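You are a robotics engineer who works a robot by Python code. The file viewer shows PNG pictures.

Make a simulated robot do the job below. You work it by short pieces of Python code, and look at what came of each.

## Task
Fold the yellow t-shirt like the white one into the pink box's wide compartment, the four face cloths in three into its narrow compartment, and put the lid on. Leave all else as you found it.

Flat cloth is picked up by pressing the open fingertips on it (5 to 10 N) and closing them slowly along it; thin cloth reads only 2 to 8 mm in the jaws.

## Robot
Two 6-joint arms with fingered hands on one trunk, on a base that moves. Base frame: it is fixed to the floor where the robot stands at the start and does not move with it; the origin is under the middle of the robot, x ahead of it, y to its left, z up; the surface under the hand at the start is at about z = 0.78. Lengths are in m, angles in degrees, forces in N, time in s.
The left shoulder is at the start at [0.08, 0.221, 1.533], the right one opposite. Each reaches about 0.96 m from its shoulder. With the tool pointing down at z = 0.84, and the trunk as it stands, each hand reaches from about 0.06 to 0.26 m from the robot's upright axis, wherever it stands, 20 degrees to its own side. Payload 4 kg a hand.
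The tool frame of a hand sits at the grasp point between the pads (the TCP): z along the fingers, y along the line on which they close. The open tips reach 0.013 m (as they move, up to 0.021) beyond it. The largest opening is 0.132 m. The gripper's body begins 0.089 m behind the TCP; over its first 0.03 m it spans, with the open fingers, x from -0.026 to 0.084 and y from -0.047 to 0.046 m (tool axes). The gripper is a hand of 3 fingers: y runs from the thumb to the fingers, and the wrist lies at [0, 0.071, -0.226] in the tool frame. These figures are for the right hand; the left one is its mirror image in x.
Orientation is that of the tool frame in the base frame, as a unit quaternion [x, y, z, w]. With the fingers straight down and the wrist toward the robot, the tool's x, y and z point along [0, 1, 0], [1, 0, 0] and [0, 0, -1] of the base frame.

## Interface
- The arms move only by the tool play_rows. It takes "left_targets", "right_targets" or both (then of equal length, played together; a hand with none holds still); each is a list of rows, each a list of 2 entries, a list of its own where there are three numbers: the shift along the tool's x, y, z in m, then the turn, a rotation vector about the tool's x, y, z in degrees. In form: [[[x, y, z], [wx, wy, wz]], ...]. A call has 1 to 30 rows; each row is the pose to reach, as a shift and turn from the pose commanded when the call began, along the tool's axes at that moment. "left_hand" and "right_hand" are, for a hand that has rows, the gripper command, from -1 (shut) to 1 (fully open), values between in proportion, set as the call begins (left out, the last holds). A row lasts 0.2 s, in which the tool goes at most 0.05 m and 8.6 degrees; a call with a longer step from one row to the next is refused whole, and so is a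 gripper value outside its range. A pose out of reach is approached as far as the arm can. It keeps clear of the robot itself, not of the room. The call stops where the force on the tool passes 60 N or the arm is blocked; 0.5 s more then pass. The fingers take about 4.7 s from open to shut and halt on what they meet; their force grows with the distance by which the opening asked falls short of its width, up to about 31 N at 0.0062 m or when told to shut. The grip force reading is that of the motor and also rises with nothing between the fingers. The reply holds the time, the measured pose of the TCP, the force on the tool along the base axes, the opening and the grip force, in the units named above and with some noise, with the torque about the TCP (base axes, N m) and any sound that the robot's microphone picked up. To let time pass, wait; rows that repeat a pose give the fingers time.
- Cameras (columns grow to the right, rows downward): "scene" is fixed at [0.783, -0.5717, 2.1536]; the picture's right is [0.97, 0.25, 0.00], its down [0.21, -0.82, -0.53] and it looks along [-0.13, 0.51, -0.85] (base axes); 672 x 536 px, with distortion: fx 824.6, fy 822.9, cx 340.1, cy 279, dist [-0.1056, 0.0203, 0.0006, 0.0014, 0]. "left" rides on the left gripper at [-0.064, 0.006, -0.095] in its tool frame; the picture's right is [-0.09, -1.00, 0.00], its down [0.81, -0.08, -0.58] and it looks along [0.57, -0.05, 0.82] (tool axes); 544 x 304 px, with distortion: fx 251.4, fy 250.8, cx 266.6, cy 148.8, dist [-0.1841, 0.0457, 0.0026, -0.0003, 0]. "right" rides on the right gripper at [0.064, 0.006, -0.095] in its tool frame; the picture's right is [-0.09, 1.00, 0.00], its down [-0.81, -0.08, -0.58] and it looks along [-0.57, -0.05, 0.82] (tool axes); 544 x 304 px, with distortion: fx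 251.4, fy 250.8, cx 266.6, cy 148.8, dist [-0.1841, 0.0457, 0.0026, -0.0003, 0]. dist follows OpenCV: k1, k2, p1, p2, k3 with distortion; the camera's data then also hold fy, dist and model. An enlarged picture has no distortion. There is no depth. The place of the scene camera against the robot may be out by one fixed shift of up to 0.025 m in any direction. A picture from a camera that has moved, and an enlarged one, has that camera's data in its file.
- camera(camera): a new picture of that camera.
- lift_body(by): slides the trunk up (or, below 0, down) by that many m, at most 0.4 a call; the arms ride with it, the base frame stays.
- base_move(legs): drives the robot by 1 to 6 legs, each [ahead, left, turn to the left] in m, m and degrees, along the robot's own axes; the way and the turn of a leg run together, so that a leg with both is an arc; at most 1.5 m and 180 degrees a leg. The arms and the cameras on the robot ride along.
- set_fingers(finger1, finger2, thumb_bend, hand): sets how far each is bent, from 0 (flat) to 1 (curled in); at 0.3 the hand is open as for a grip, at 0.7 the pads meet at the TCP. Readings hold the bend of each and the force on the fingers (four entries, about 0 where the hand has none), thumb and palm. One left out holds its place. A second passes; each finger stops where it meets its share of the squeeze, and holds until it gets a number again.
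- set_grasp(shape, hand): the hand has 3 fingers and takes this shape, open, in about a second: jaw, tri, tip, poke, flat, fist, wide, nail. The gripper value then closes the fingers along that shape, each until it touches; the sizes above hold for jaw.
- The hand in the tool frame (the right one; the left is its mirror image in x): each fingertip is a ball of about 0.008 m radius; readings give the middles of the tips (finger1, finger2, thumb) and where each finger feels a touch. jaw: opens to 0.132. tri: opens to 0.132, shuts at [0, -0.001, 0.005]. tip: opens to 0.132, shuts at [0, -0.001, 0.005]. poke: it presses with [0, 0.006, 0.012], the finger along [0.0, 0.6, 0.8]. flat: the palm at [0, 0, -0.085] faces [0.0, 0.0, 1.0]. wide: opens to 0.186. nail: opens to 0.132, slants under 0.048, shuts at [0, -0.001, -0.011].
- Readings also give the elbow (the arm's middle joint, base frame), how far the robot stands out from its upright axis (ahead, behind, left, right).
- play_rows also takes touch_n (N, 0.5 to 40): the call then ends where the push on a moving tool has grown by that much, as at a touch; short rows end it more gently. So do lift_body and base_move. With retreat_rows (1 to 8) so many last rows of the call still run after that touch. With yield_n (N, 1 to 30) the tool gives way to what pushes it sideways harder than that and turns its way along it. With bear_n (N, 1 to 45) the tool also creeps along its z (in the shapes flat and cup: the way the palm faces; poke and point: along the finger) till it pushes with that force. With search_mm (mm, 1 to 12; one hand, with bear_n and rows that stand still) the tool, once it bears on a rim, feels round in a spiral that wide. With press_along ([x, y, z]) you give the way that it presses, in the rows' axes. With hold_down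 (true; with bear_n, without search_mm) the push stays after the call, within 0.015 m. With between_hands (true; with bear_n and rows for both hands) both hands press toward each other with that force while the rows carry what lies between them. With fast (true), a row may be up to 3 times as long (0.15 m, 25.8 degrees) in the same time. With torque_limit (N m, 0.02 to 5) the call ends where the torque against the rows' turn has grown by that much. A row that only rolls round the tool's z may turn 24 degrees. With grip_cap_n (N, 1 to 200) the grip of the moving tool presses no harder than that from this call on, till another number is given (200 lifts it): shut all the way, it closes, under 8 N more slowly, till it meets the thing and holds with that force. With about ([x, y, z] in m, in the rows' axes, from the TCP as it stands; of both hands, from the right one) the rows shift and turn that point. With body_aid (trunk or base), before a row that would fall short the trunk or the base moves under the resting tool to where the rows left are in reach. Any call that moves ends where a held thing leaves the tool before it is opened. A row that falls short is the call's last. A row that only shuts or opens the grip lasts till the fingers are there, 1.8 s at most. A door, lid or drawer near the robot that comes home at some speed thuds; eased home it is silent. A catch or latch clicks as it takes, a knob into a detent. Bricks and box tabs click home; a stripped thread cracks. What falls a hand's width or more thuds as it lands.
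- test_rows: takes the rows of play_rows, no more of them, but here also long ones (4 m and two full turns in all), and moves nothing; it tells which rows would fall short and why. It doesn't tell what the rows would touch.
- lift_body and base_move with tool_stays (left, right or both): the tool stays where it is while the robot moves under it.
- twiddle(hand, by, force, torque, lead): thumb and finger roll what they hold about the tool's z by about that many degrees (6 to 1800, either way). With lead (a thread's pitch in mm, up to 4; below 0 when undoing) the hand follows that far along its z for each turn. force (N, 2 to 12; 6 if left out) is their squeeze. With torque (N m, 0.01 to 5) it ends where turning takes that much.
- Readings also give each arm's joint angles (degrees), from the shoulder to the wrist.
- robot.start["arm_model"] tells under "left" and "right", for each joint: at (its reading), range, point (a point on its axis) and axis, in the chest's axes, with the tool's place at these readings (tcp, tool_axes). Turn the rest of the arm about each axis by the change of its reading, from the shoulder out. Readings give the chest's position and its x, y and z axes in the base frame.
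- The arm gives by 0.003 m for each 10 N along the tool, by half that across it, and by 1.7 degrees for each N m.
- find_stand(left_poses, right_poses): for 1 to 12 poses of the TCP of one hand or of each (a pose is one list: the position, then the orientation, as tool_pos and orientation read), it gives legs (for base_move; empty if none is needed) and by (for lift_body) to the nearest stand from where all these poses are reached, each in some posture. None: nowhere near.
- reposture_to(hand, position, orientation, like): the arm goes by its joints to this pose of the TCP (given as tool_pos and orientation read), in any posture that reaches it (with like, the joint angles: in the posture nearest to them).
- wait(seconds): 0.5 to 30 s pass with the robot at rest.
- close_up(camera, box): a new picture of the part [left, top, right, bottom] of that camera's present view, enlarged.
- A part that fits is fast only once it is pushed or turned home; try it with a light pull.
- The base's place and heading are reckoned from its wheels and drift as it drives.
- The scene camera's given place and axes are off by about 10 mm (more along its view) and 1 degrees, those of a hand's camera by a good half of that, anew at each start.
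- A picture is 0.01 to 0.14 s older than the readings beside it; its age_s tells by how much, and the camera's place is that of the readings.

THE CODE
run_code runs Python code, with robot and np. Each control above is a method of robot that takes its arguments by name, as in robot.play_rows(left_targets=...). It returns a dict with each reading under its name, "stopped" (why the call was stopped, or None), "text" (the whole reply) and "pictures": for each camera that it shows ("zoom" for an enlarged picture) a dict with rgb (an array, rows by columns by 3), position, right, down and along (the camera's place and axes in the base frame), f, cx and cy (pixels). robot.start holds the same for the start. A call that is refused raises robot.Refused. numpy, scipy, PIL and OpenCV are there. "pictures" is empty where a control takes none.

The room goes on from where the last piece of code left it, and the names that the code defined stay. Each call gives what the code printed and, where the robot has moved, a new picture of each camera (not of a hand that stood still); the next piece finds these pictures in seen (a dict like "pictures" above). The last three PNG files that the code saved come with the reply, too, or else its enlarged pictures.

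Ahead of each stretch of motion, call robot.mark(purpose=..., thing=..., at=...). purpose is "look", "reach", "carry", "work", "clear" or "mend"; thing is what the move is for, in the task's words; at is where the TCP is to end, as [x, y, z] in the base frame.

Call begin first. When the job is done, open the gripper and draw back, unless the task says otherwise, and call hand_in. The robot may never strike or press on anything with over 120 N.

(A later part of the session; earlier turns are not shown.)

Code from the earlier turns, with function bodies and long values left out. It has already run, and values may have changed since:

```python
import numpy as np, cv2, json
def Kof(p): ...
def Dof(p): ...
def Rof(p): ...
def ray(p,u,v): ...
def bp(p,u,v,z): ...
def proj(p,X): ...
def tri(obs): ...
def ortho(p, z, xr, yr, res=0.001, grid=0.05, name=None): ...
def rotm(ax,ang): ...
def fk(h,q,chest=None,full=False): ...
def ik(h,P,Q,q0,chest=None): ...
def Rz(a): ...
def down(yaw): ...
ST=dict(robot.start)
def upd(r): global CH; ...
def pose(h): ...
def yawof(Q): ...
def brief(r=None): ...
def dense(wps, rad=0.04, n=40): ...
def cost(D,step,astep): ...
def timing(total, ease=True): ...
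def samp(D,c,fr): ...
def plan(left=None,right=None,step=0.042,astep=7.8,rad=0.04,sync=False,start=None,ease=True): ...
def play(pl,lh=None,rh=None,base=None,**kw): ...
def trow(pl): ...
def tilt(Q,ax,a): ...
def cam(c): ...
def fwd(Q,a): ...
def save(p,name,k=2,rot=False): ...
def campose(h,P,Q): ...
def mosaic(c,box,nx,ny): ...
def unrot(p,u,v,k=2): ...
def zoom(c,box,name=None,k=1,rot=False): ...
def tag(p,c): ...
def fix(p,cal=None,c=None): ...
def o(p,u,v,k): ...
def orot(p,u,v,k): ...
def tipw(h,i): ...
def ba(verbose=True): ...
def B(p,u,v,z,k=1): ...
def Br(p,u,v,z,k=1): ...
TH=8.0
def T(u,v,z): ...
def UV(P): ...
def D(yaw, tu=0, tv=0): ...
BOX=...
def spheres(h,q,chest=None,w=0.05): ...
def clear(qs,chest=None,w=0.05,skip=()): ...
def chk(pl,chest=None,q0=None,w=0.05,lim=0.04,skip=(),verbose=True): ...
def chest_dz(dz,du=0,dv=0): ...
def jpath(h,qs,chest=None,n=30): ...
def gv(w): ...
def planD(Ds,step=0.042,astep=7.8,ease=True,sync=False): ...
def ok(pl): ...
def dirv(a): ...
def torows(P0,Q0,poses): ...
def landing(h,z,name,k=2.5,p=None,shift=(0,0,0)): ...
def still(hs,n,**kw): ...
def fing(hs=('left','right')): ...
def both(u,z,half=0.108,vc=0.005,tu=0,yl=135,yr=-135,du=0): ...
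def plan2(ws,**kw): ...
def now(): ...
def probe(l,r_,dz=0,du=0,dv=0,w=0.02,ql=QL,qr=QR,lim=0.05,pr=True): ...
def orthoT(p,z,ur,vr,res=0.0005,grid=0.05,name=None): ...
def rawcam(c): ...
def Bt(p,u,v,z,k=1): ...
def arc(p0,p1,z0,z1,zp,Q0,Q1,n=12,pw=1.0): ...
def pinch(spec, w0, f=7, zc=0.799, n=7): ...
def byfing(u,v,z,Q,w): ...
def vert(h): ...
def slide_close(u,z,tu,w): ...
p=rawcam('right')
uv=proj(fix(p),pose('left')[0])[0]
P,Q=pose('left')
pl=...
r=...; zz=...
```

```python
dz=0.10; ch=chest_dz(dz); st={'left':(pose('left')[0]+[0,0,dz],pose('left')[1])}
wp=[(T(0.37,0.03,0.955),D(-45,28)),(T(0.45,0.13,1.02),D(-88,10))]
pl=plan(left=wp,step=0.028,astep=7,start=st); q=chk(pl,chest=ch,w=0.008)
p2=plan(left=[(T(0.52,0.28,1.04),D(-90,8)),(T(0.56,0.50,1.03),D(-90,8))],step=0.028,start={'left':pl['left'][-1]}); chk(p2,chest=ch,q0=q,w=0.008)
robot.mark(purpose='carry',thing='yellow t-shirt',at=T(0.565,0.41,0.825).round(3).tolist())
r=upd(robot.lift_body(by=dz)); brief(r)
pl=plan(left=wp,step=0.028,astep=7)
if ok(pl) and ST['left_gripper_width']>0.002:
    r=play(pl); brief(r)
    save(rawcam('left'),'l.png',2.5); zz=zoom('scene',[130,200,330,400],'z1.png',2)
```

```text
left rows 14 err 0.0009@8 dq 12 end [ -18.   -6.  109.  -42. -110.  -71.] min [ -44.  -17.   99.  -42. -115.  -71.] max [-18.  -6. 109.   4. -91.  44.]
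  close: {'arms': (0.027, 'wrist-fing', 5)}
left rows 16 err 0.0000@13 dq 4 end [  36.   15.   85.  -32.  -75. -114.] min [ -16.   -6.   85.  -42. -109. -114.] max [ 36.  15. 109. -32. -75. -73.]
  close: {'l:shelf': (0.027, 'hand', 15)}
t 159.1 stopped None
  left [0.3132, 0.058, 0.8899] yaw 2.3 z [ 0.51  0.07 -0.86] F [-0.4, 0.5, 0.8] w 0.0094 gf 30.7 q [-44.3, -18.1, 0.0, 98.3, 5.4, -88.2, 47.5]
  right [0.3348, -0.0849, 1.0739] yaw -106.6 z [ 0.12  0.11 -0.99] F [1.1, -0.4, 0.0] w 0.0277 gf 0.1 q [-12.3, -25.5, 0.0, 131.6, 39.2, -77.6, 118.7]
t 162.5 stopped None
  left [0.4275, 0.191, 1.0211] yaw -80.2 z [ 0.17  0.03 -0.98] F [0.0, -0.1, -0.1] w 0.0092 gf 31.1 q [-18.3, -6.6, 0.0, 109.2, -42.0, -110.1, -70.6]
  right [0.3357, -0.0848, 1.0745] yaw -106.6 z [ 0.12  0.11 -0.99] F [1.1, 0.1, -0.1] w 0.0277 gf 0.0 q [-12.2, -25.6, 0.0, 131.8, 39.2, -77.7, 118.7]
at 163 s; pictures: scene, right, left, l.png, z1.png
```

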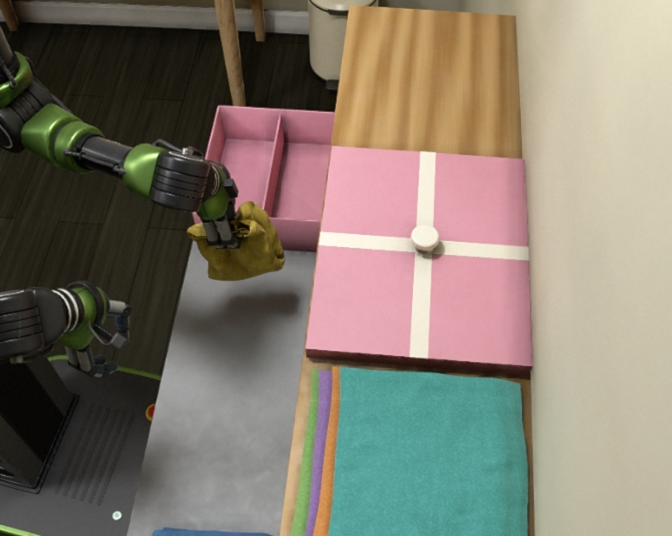

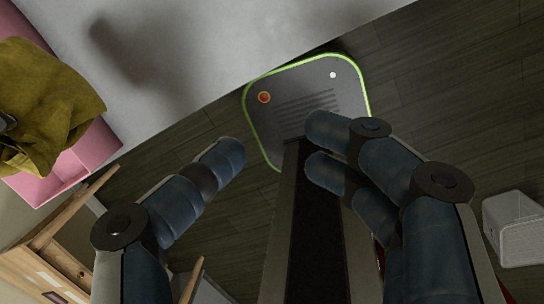

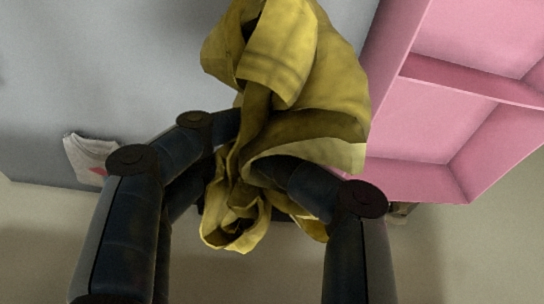

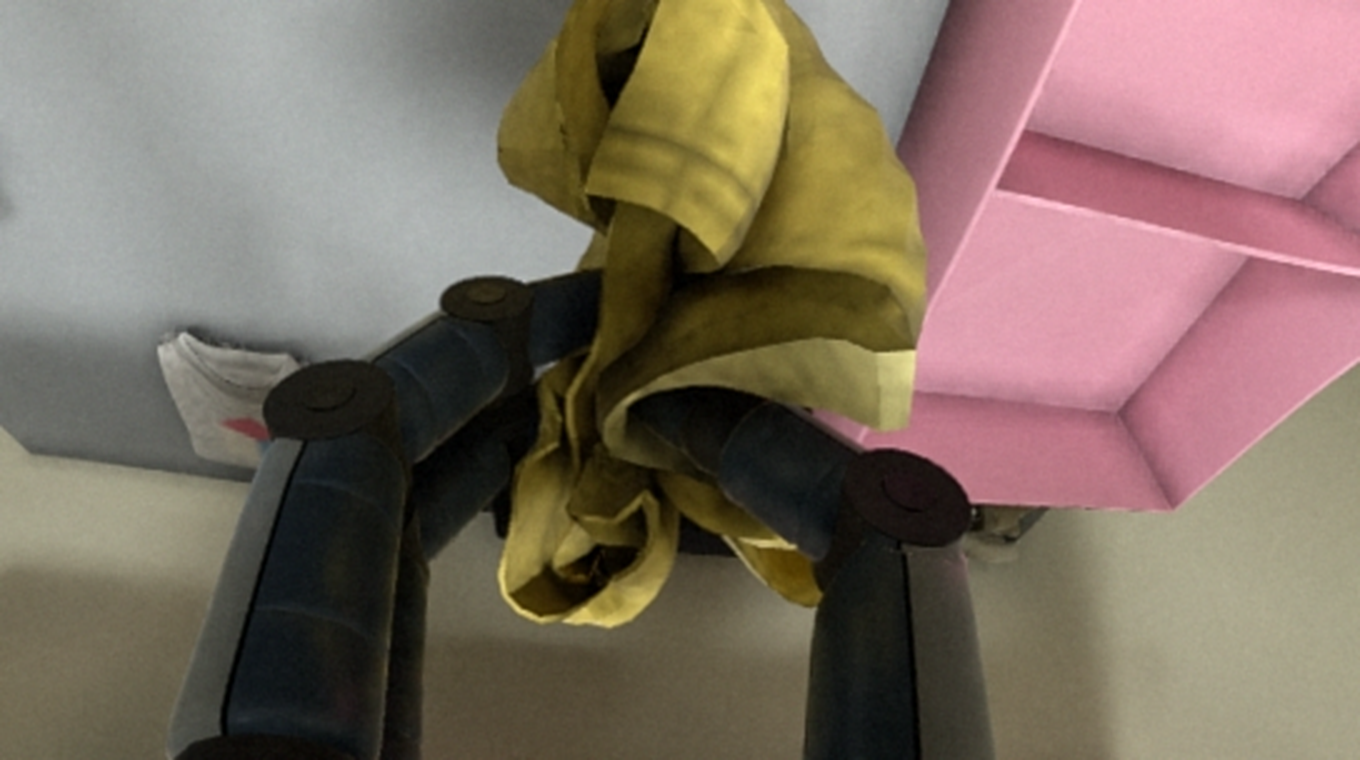

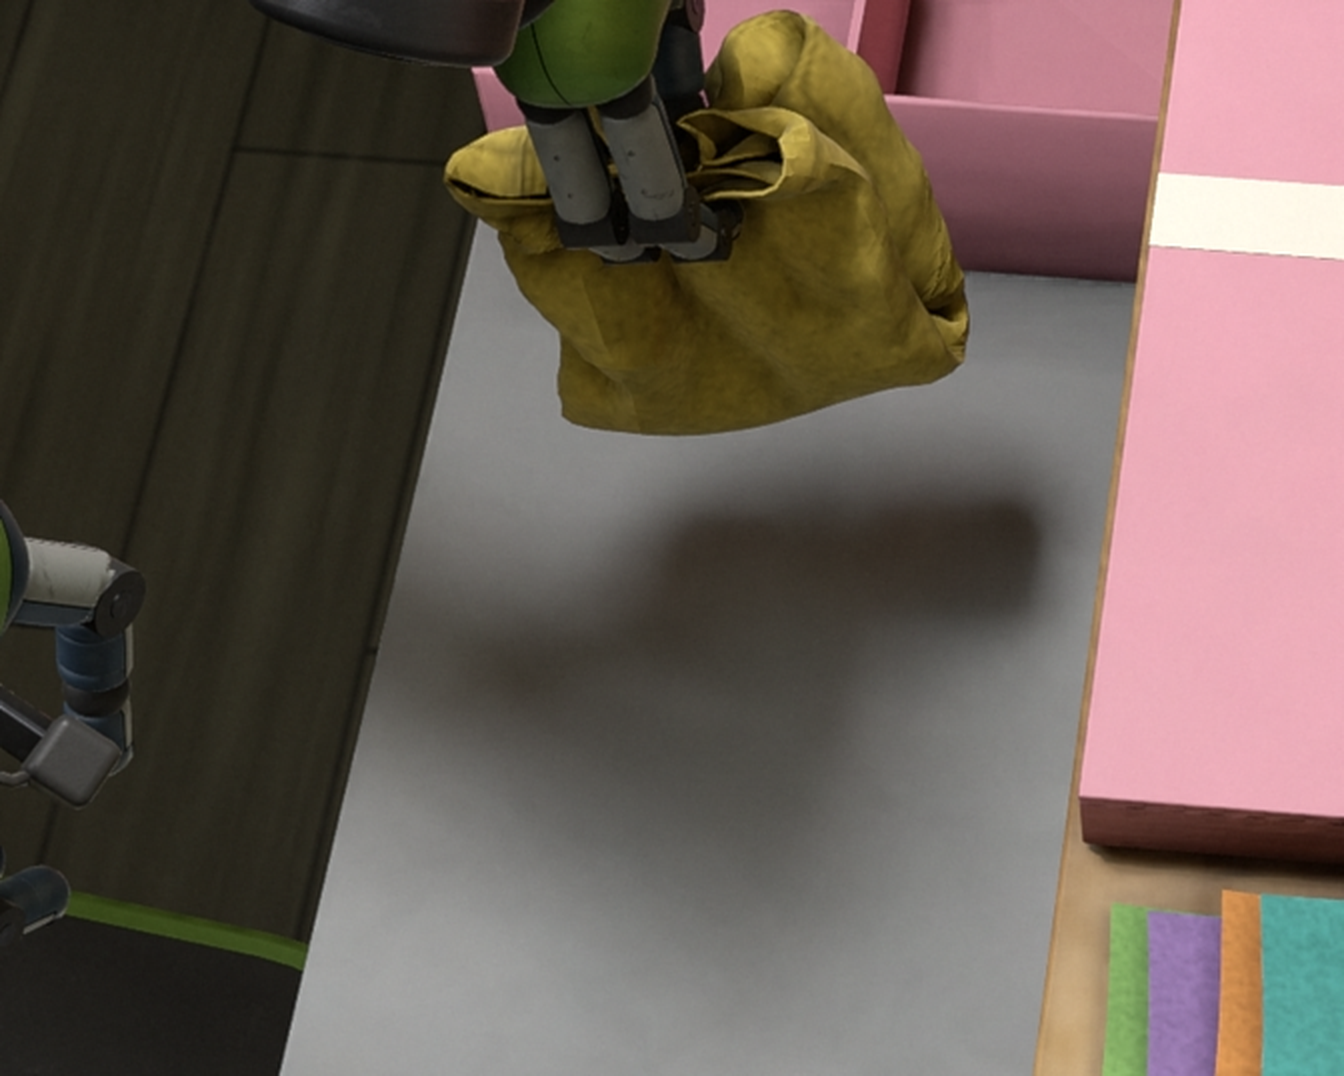

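```python
import inspect
print(BOX)
print(now())
p=rawcam('scene'); save(p,'s0.png',2)
```

```text
{'shelf': ([0.612, -0.445, 1.128], [0.92, 0.59, 1.15]), 'lid': ([0.617, -0.15, 1.15], [0.92, 0.216, 1.172]), 'stack': ([0.625, -0.42, 1.15], [0.91, -0.165, 1.172]), 'table': ([0.315, -0.51, 0.74], [0.92, 0.6, 0.772]), 'wall': ([0.92, -2, 0], [1.2, 2, 2.5]), 'bR': ([0.333, 0.273, 0.78], [0.684, 0.277, 0.88]), 'bL': ([0.333, 0.561, 0.78], [0.684, 0.565, 0.88]), 'bN': ([0.333, 0.273, 0.78], [0.337, 0.565, 0.88]), 'bF': ([0.68, 0.273, 0.78], [0.684, 0.565, 0.88]), 'bD': ([0.466, 0.273, 0.78], [0.47, 0.565, 0.873]), 'tray': ([0.714, 0.028, 0.78], [0.88, 0.3, 0.82]), 'blue': ([0.36, -0.5, 0.78], [0.61, -0.29, 0.83]), 'white': ([0.69, -0.26, 0.78], [0.88, -0.095, 0.8])}
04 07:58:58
None
at 163 s; pictures: s0.png
```

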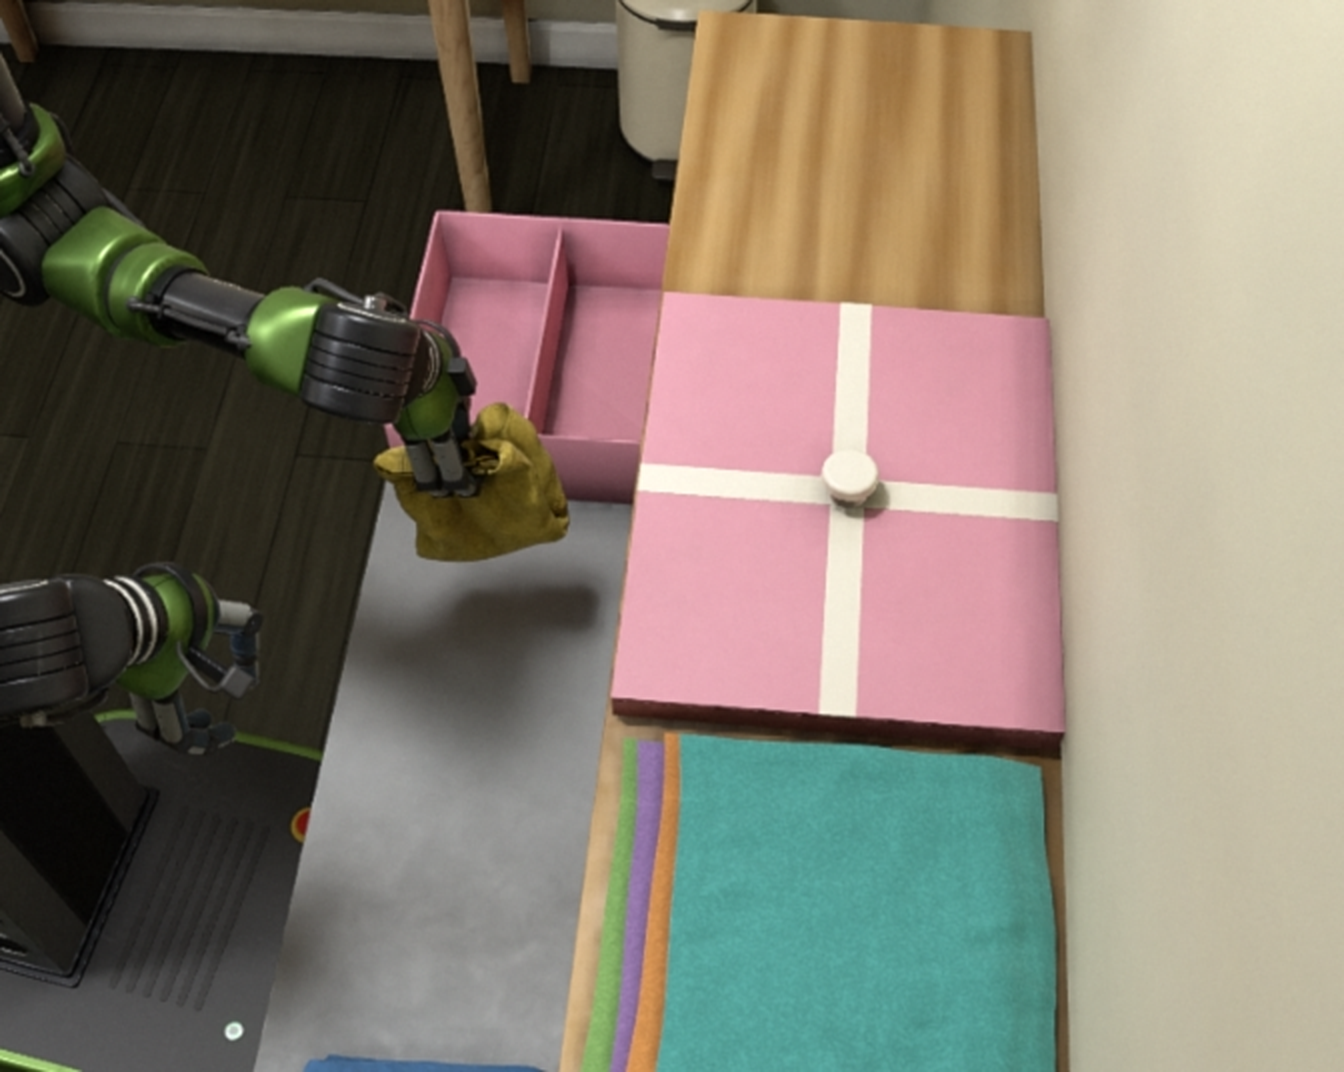

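```python
print(ST['chest'] if 'chest' in ST else [k for k in ST])
pl=plan(left=[(T(0.52,0.28,1.04),D(-90,8)),(T(0.555,0.50,1.03),D(-90,8))],step=0.028)
q=chk(pl,w=0.01); print(ok(pl))
z=zoom('scene',[150,160,330,310],'z.png',1)
```

```text
['stopped', 'text', 'time_s', 'left_tool_pos', 'left_orientation', 'left_contact_force', 'left_ft_torque', 'left_gripper_width', 'left_finger_force', 'left_shape', 'left_bend', 'left_finger forces', 'left_fingertips', 'left_joint angles', 'left_elbow', 'right_tool_pos', 'right_orientation', 'right_contact_force', 'right_ft_torque', 'right_gripper_width', 'right_finger_force', 'right_shape', 'right_bend', 'right_finger forces', 'right_fingertips', 'right_joint angles', 'right_elbow', 'trunk travel left (down, up)', 'robot x, y, heading', 'stands out', 'chest position', 'chest axes', 'pictures', 'arm_model', 'right hand out of reach, approached as far as the arm can', "left joints allow a turn about the tool's z of", "right joints allow a turn about the tool's z of", 'left_mean force', 'right_mean force', 'right_still pressing with', 'right_touch', 'left_touch']
left rows 16 err 0.0000@13 dq 4 end [  36.   14.   87.  -32.  -75. -114.] min [ -16.   -6.   87.  -42. -109. -114.] max [ 36.  14. 109. -32. -75. -73.]
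  close: {'l:shelf': (0.032, 'hand', 15)}
True
at 163 s; pictures: scene, z.png
```

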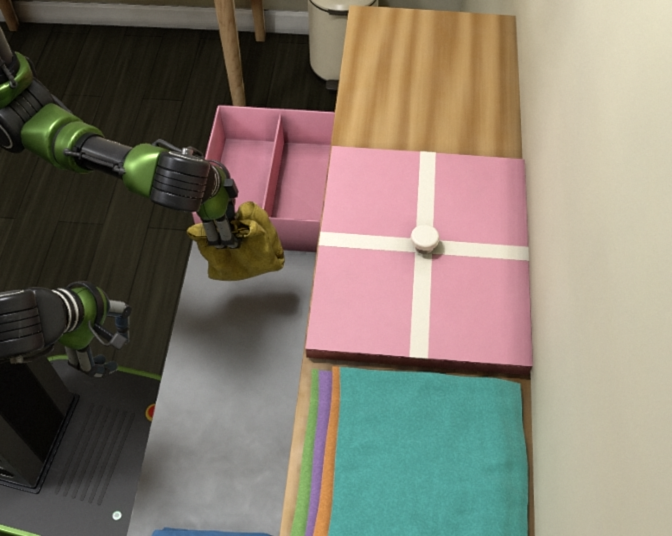

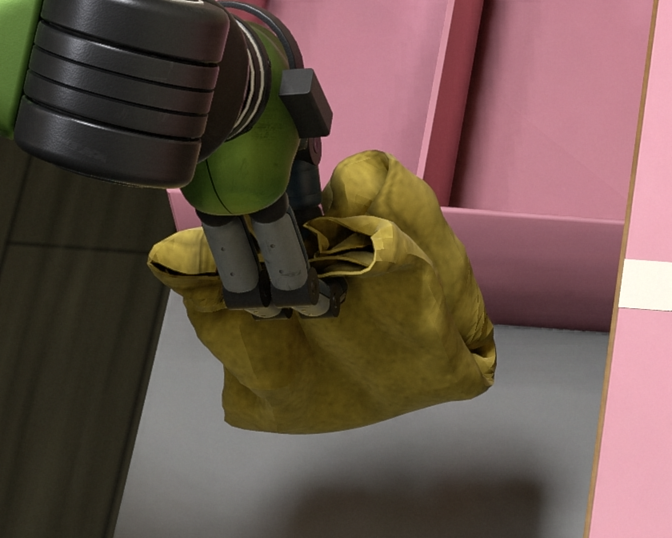

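```python
for zz in (0.88,0.9,0.92):
    print(zz,Bt(z,225,425,zz).round(3),Bt(z,495,385,zz).round(3))
robot.mark(purpose='carry',thing='yellow t-shirt',at=list(T(0.555,0.50,1.03)))
r=play(pl); brief(r)
z=zoom('scene',[180,40,360,240],'z.png',1)
```

```text
0.88 [0.389 0.128 0.88 ] [0.526 0.165 0.88 ]
0.9 [0.394 0.116 0.9  ] [0.529 0.153 0.9  ]
0.92 [0.399 0.104 0.92 ] [0.533 0.14  0.92 ]
t 167.8 stopped None
  left [0.4798, 0.5716, 1.0298] yaw -82.0 z [ 0.14  0.02 -0.99] F [-0.9, 0.6, -0.3] w 0.0092 gf 31.0 q [36.2, 13.3, 0.0, 87.5, -32.0, -75.6, -114.2]
  right [0.3357, -0.0839, 1.0746] yaw -106.6 z [ 0.12  0.11 -0.99] F [1.0, -0.1, 0.2] w 0.0277 gf 0.1 q [-12.3, -25.6, 0.0, 131.9, 39.2, -77.6, 118.7]
at 168 s; pictures: scene, left, z.png
```

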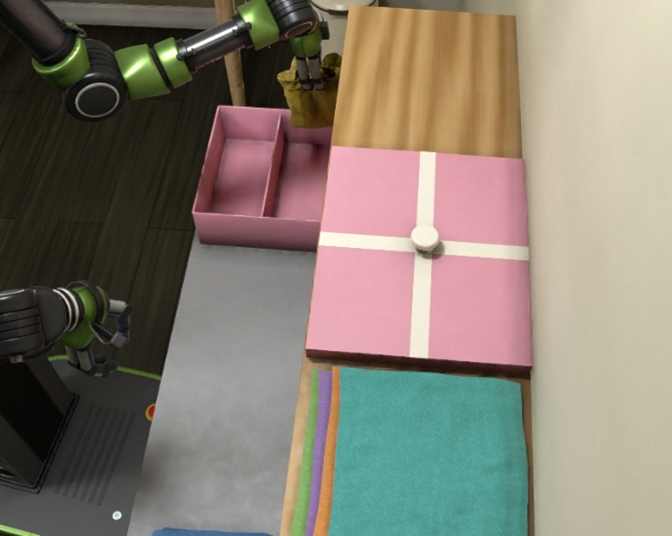

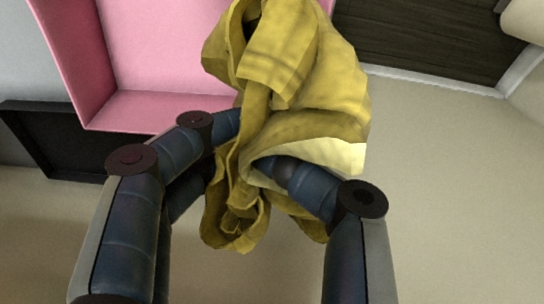

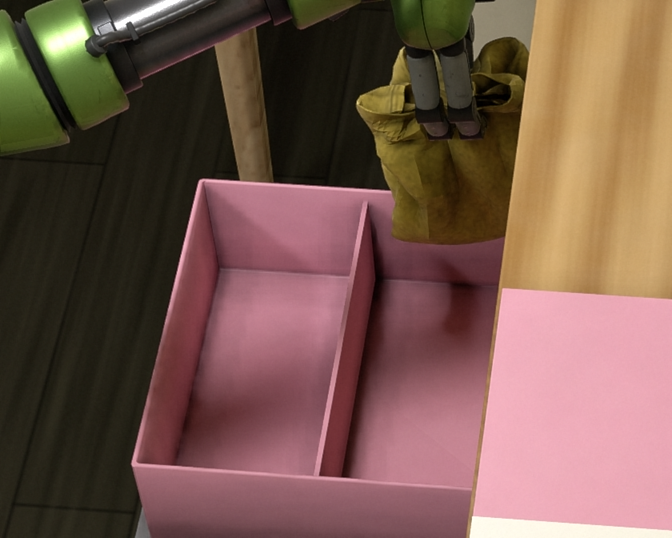

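```python
for zz in (0.89,0.91,0.93):
    print(zz,Bt(z,395,237,zz).round(3),Bt(z,500,238,zz).round(3))
print('divider',Bt(z,366,202,0.873).round(3),Bt(z,318,474,0.873).round(3),'rim',Bt(z,202,181,0.88).round(3),Bt(z,134,464,0.88).round(3))
ql=ST['left_joint angles']
for dz in (0.05,0.0,-0.03,-0.05,-0.08):
    print('dz',dz)
    for g in [(T(0.56,0.505,0.93),D(-90,8)),(T(0.562,0.47,0.875),D(-90,6,12)),(T(0.565,0.41,0.825),D(-90,4,25)),(T(0.565,0.35,0.83),D(-90,4,25))]:
        probe(g,None,dz,ql=ql,w=0.02)
```

```text
0.89 [0.498 0.508 0.89 ] [0.58  0.514 0.89 ]
0.91 [0.501 0.49  0.91 ] [0.582 0.496 0.91 ]
0.93 [0.505 0.472 0.93 ] [0.585 0.477 0.93 ]
divider [0.467 0.559 0.873] [0.467 0.285 0.873] rim [0.332 0.564 0.88 ] [0.331 0.277 0.88 ]
dz 0.05
 l[  36.   17.   66.  -36.  -60. -103.] e0.000 {'l:shelf': (0.028, 'wrist')}
 l[ 27.  18.  51. -58. -59. -79.] e0.000 {'l:shelf': (0.032, 'wrist')}
 l[ 14.  31.  12. -78. -65. -43.] e0.012 {'l:bD': (0.03, 'cam')}
 l[  6.  32.  12. -73. -71. -42.] e0.007 {'l:bR': (0.0, 'fing'), 'l:bD': (0.033, 'cam')}
dz 0.0
 l[  36.   15.   76.  -34.  -68. -109.] e0.000 {'l:shelf': (0.028, 'wrist')}
 l[ 27.  14.  66. -53. -65. -89.] e0.000 {'l:shelf': (0.032, 'wrist')}
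 l[ 14.  19.  43. -71. -72. -63.] e0.000 {'l:bD': (0.026, 'cam')}
 l[  6.  18.  46. -68. -79. -62.] e0.000 {'l:bR': (-0.0, 'fing'), 'l:bD': (0.03, 'cam')}
dz -0.03
 l[  36.   15.   82.  -33.  -72. -112.] e0.000 {'l:shelf': (0.028, 'wrist')}
 l[ 27.  12.  73. -51. -68. -94.] e0.000 {'l:shelf': (0.032, 'wrist')}
 l[ 14.  15.  54. -69. -75. -70.] e0.000 {'l:bD': (0.026, 'cam')}
 l[  6.  15.  56. -66. -82. -69.] e0.000 {'l:bR': (-0.0, 'fing'), 'l:bD': (0.03, 'cam')}
dz -0.05
 l[  36.   15.   85.  -32.  -75. -114.] e0.000 {'l:shelf': (0.028, 'wrist')}
 l[ 27.  12.  77. -50. -71. -97.] e0.000 {'l:shelf': (0.032, 'wrist')}
 l[ 14.  14.  60. -68. -76. -75.] e0.000 {'l:bD': (0.026, 'cam')}
 l[  6.  13.  62. -66. -84. -73.] e0.000 {'l:bR': (-0.0, 'fing'), 'l:bD': (0.03, 'cam')}
dz -0.08
 l[  36.   16.   89.  -32.  -79. -117.] e0.000 {'l:shelf': (0.028, 'wrist')}
 l[  27.   11.   83.  -49.  -74. -101.] e0.000 {'l:shelf': (0.032, 'wrist')}
 l[ 14.  12.  68. -66. -79. -80.] e0.000 {'l:bD': (0.026, 'cam')}
 l[  6.  11.  70. -65. -86. -78.] e0.000 {'l:bR': (-0.0, 'fing'), 'l:bD': (0.03, 'cam')}
at 168 s; pictures: none, as the robot has not moved
```

```python
ch=chest_dz(-0.05)
st={'left':(pose('left')[0]-[0,0,0.05],pose('left')[1])}
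W1=[(T(0.558,0.512,0.925),D(-90,7,4)),(T(0.56,0.49,0.895),D(-90,6,12)),(T(0.562,0.445,0.852),D(-90,5,26)),(T(0.563,0.405,0.826),D(-90,4,35))]
pl=plan(left=W1,step=0.02,start=st,rad=0.02)
q=chk(pl,ch,w=0.01)
W2=[(T(0.563,0.375,0.826),D(-90,4,25)),(T(0.562,0.36,0.84),D(-90,4,14)),(T(0.555,0.35,0.89),D(-90,5,8)),(T(0.52,0.35,0.98),D(-90,8,0))]
pl2=plan(left=W2,step=0.02,start={'left':W1[-1]},rad=0.02)
q=chk(pl2,ch,q0=q,w=0.03)
```

```text
left rows 12 err 0.0000@9 dq 9 end [  9.  25.  27. -80. -78. -50.] min [   9.   13.   27.  -80.  -78. -113.] max [ 36.  25.  85. -33. -65. -50.]
  close: {'l:shelf': (0.023, 'wrist', 4), 'l:bD': (0.017, 'cam', 11), 'l:bR': (0.027, 'hand', 11)}
left rows 12 err 0.0000@3 dq 10 end [  19.    1.  103.  -38.  -88. -102.] min [   9.    1.   35.  -76.  -88. -102.] max [ 19.  22. 103. -38. -75. -55.]
  close: {'l:bR': (0.021, 'fing', 2), 'l:bD': (0.02, 'cam', 0), 'l:shelf': (0.027, 'wrist', 5)}
at 168 s; pictures: none, as the robot has not moved
```

```python
robot.mark(purpose='carry',thing='yellow t-shirt',at=list(W1[-1][0]))
r=upd(robot.lift_body(by=-0.05)); print(r['chest position'],r['stopped'])
pl=plan(left=W1,step=0.018,rad=0.02)
q=chk(pl,w=0.01)
if ok(pl):
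    r=play(pl); brief(r)
z=zoom('scene',[180,70,360,270],'z.png',1)
```

```text
[0.0018, 0.0011, 1.5336] None
left rows 13 err 0.0000@10 dq 9 end [  9.  25.  26. -80. -78. -49.] min [   9.   13.   26.  -80.  -78. -113.] max [ 36.  25.  85. -33. -65. -49.]
  close: {'l:shelf': (0.023, 'wrist', 4), 'l:bD': (0.017, 'cam', 12), 'l:bR': (0.027, 'hand', 12)}
t 172.9 stopped None
  left [0.5015, 0.4797, 0.8262] yaw -80.6 z [-0.02  0.58 -0.82] F [-1.0, 0.0, 0.1] w 0.0092 gf 30.7 q [9.3, 24.5, 0.0, 28.2, -80.2, -78.4, -50.2]
  right [0.3361, -0.0839, 1.0246] yaw -106.6 z [ 0.12  0.11 -0.99] F [0.2, 0.4, -0.2] w 0.0277 gf 0.0 q [-12.4, -25.6, 0.0, 131.8, 39.1, -77.5, 118.8]
at 173 s; pictures: scene, right, left, z.png
```

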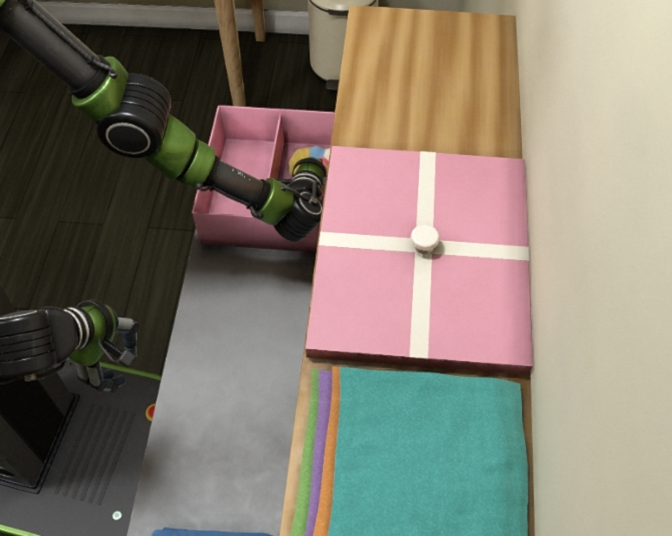

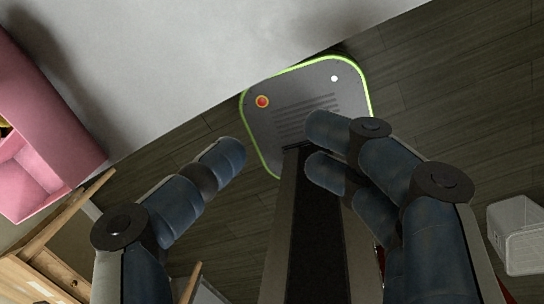

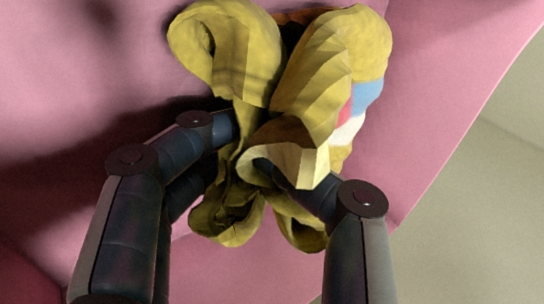

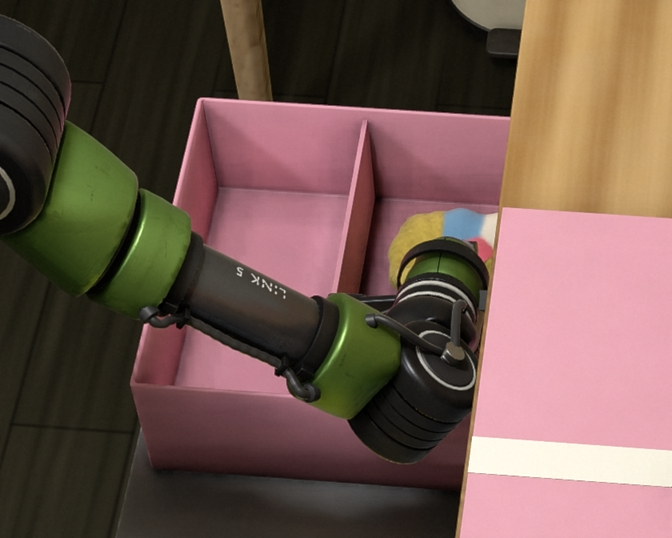

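```python
W2=[(T(0.563,0.378,0.824),D(-90,4,25)),(T(0.562,0.352,0.826),D(-90,4,10)),(T(0.558,0.346,0.87),D(-90,5,6)),(T(0.54,0.345,0.93),D(-90,7,3)),(T(0.47,0.33,0.99),D(-90,8,0))]
pl=plan(left=W2,step=0.016,rad=0.012)
q=chk(pl,w=0.028)
print(gv(0.028))
```

```text
left rows 18 err 0.0000@4 dq 8 end [  17.   -7.  113.  -38.  -91. -102.] min [   9.   -7.   34.  -77.  -91. -102.] max [ 17.  22. 113. -38. -73. -54.]
  close: {'l:bR': (0.016, 'fing', 5), 'l:bD': (0.019, 'cam', 0), 'l:shelf': (0.029, 'wrist', 7)}
-0.5757575757575757
at 173 s; pictures: none, as the robot has not moved
```

```python
W2=[(T(0.563,0.378,0.824),D(-90,4,25)),(T(0.562,0.349,0.826),D(-90,4,10)),(T(0.558,0.344,0.87),D(-90,5,6)),(T(0.54,0.345,0.93),D(-90,7,3)),(T(0.49,0.33,0.985),D(-90,8,0))]
pl=plan(left=W2,step=0.016,rad=0.012)
pl['left']=[pose('left')]*3+pl['left']
robot.mark(purpose='clear',thing='yellow t-shirt',at=list(W2[-1][0]))
if ok(pl):
    r=play(pl,lh=gv(0.028)); brief(r)
z=zoom('scene',[220,100,350,240],'z.png',1)
p=rawcam('left'); save(p,'l.png',2)
```

```text
t 179.1 stopped None
  left [0.4395, 0.3957, 0.984] yaw -81.7 z [ 0.14  0.02 -0.99] F [-0.8, 0.4, 0.1] w 0.0282 gf 0.0 q [16.5, -4.0, 0.0, 108.9, -38.4, -90.1, -100.5]
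  right [0.3362, -0.084, 1.0245] yaw -106.6 z [ 0.12  0.11 -0.99] F [0.5, 0.3, -0.2] w 0.0277 gf 0.0 q [-12.3, -25.5, 0.0, 131.6, 39.2, -77.5, 118.8]
at 179 s; pictures: scene, left, z.png, l.png
```

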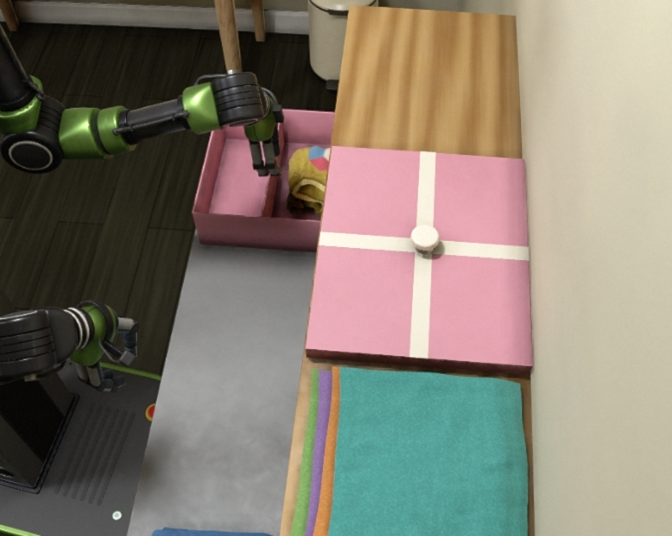

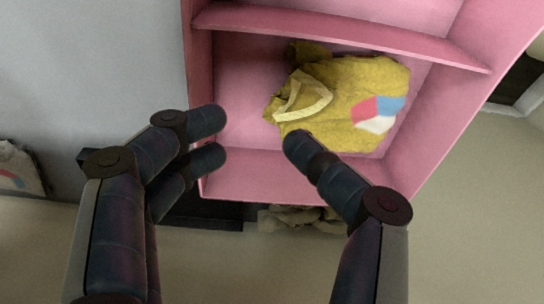

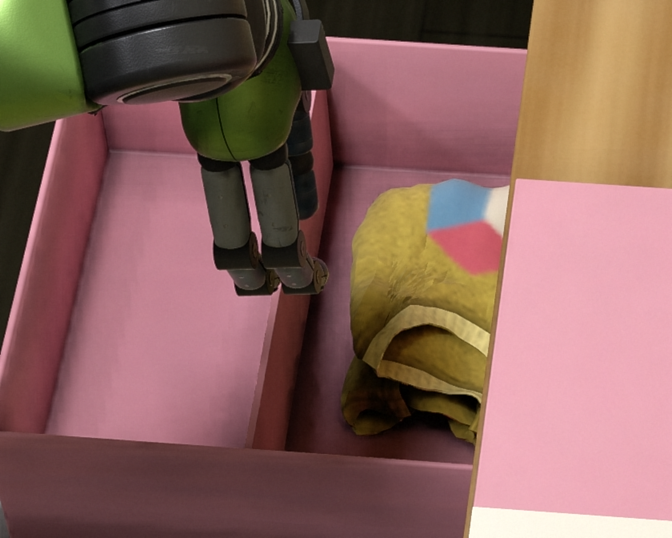

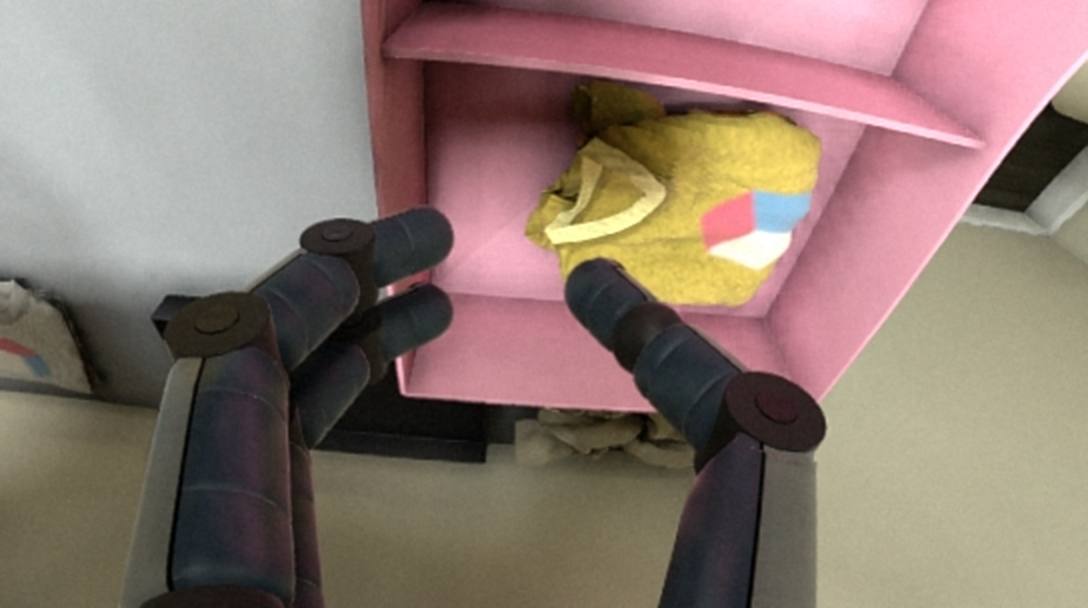

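```python
z1=zoom('left',[240,20,440,170],'l.png',2)
p=rawcam('left')
orthoT(p,0.81,(0.44,0.72),(0.27,0.58),res=0.0004,name='o.png')
z=zoom('scene',[270,130,345,225],'z.png',1.5)
```

```text
at 179 s; pictures: l.png, o.png, z.png
```

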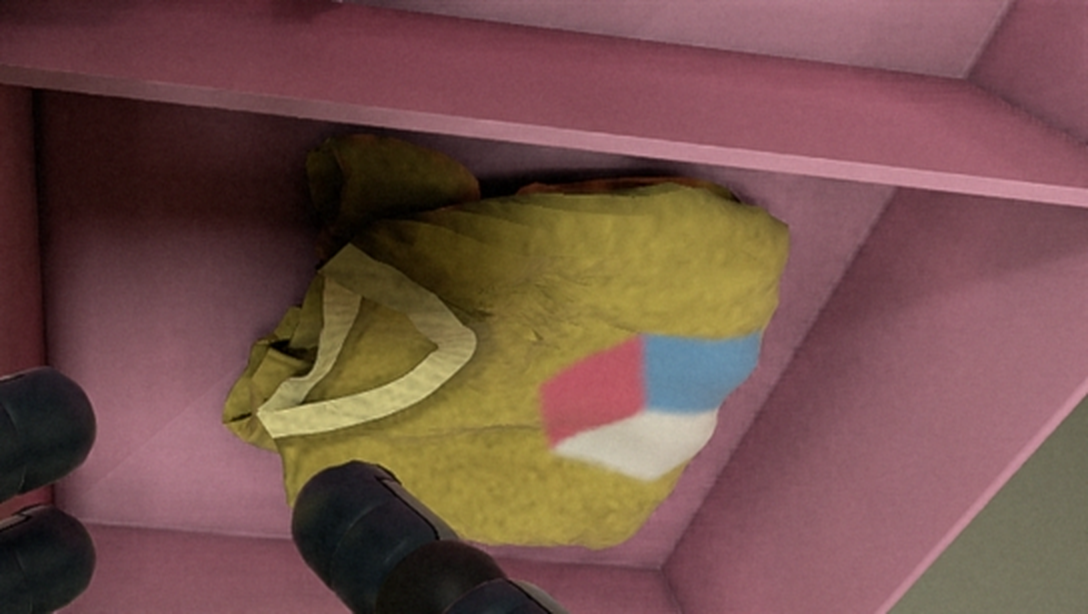

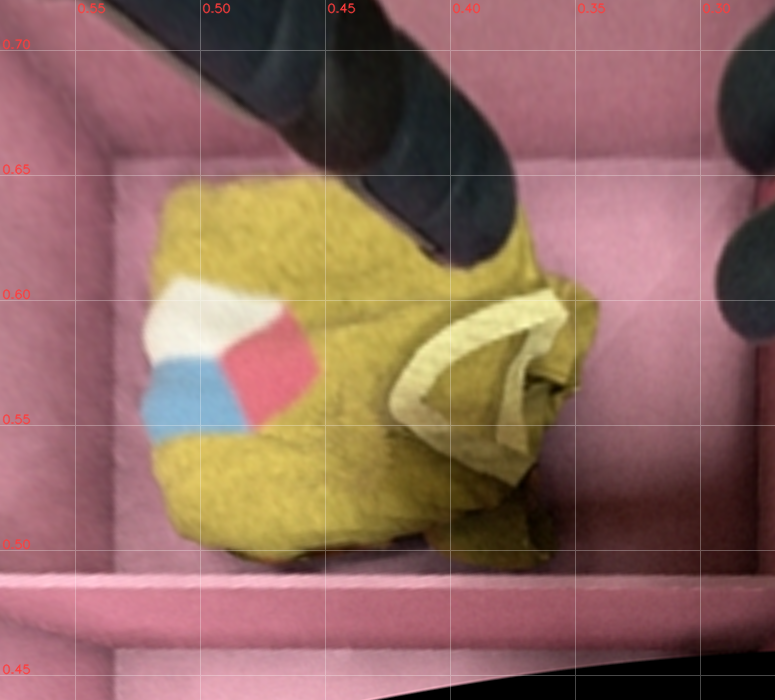

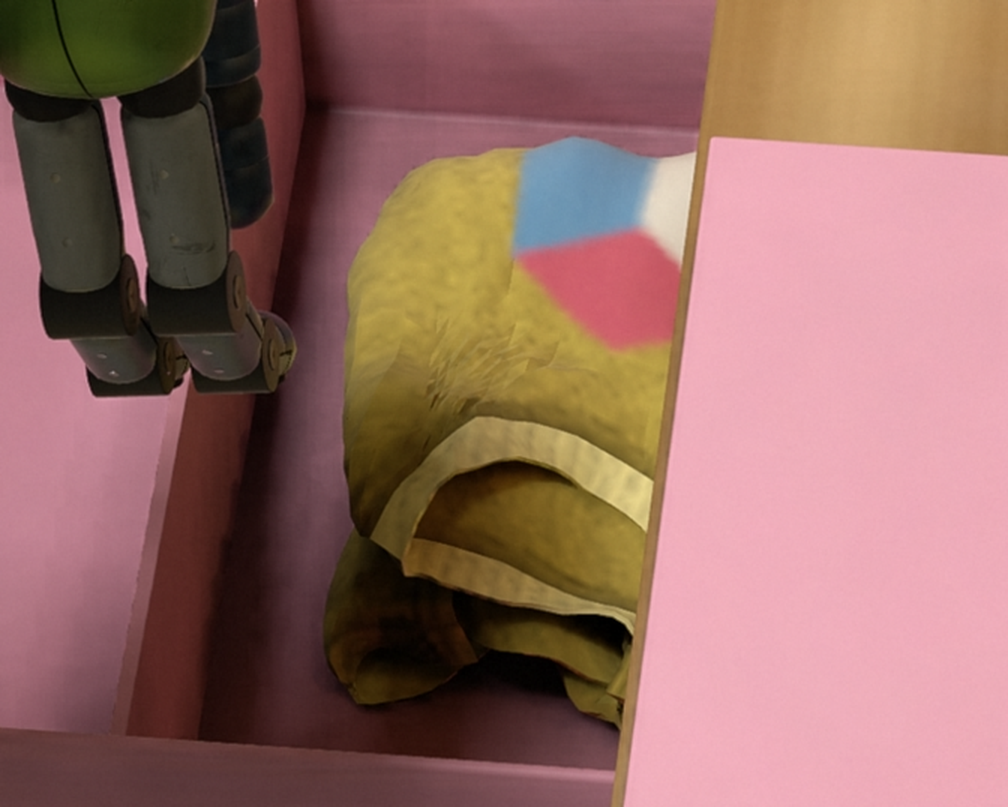

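```python
pts={'printc':((645,412),(640,230)),'bluered':((641,336),(515,257)),'collarnear':((350,245),(370,538)),'collarfront':((475,340),(480,417)),'hemnear':((308,165),(355,703)),'redtip':((540,398),(615,348)),'collarin':((326,278),(405,572)),'bluefar':((760,333),(527,150))}
for k,(a,b) in pts.items():
    try:
        o=tri([(z1,a[0]/2,a[1]/2),(z,b[0]/1.5,b[1]/1.5)])
        print(k,o if not isinstance(o,tuple) else (UV(o[0]).round(3),o[1:]))
    except Exception as e:
        print(e); break
```

```text
printc (array([0.544, 0.437, 0.853]), ([0.015255746901173711, 0.01525574690117388],))
bluered (array([0.517, 0.423, 0.857]), ([0.016464843007468737, 0.016464843007468904],))
collarnear (array([0.5  , 0.346, 0.842]), ([0.020679431699660876, 0.020679431699660807],))
collarfront (array([0.519, 0.379, 0.854]), ([0.020923772397768704, 0.02092377239776871],))
hemnear (array([0.498, 0.337, 0.786]), ([0.023033171859059537, 0.023033171859059343],))
redtip (array([0.544, 0.408, 0.846]), ([0.01764838142502607, 0.0176483814250262],))
collarin (array([0.51 , 0.34 , 0.839]), ([0.022200738473997547, 0.02220073847399783],))
bluefar (array([0.514, 0.452, 0.861]), ([0.014426531090687547, 0.014426531090687778],))
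at 179 s; pictures: none, as the robot has not moved
```

```python
f1,f2=fix(z1),fix(z)
print(z1['rgb'].shape,z['rgb'].shape)
for k,(a,b) in pts.items():
    o=tri([(f1,a[0]/2,a[1]/2),(f2,b[0]/1.5,b[1]/1.5)])
    print(k,UV(o[0]).round(3),np.round(o[1],4))
```

```text
(307, 544, 3) (538, 672, 3)
printc [0.566 0.483 0.83 ] [0.0004 0.0004]
bluered [0.536 0.467 0.834] [0.0008 0.0008]
collarnear [0.512 0.37  0.842] [0.0003 0.0003]
collarfront [0.536 0.411 0.844] [0.0018 0.0018]
hemnear [0.509 0.359 0.792] [0.0019 0.0019]
redtip [0.564 0.445 0.83 ] [0.0003 0.0003]
collarin [0.523 0.364 0.84 ] [0.0015 0.0015]
bluefar [0.534 0.508 0.828] [0.0008 0.0008]
at 179 s; pictures: none, as the robot has not moved
```

```python
Qp=D(-90,5)
W=[(T(0.535,0.385,0.93),D(-90,7)),(T(0.541,0.394,0.862),Qp),(T(0.546,0.394,0.843),Qp),(T(0.566,0.390,0.83),Qp),(T(0.569,0.389,0.816),Qp)]
pl=plan(left=W,step=0.016,rad=0.01)
q=chk(pl,w=0.028)
```

```text
left rows 15 err 0.0000@10 dq 5 end [ 22.  16.  56. -43. -63. -85.] min [  17.   -3.   56.  -43.  -89. -101.] max [ 24.  16. 107. -37. -63. -85.]
  close: {'l:bD': (0.028, 'cam', 14)}
at 179 s; pictures: none, as the robot has not moved
```

```python
robot.mark(purpose='work',thing='yellow t-shirt',at=list(W[-1][0]))
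if ok(pl):
    r=play(pl); brief(r); fing(['left'])
p=rawcam('left'); save(p,'l.png',2)
z=zoom('scene',[260,120,350,235],'z.png',1.5)
```

```text
t 182.5 stopped None
  left [0.5088, 0.4643, 0.8162] yaw -82.3 z [ 0.09  0.01 -1.  ] F [-0.6, 0.0, 0.3] w 0.0282 gf 0.0 q [22.3, 15.5, 0.0, 56.8, -42.4, -63.3, -86.0]
  right [0.336, -0.0837, 1.0246] yaw -106.6 z [ 0.12  0.11 -0.99] F [0.1, 0.7, -0.5] w 0.0277 gf 0.1 q [-12.4, -25.6, 0.0, 131.7, 39.2, -77.5, 118.8]
   left tips [[-0.0122, 0.0224, 0.0045], [0.0121, 0.0222, 0.0052], [-0.0008, -0.0243, 0.0038]] ff [0.0, 0.1, 0.1, 0.1, 0.1, 0.0]
at 183 s; pictures: scene, left, l.png, z.png
```

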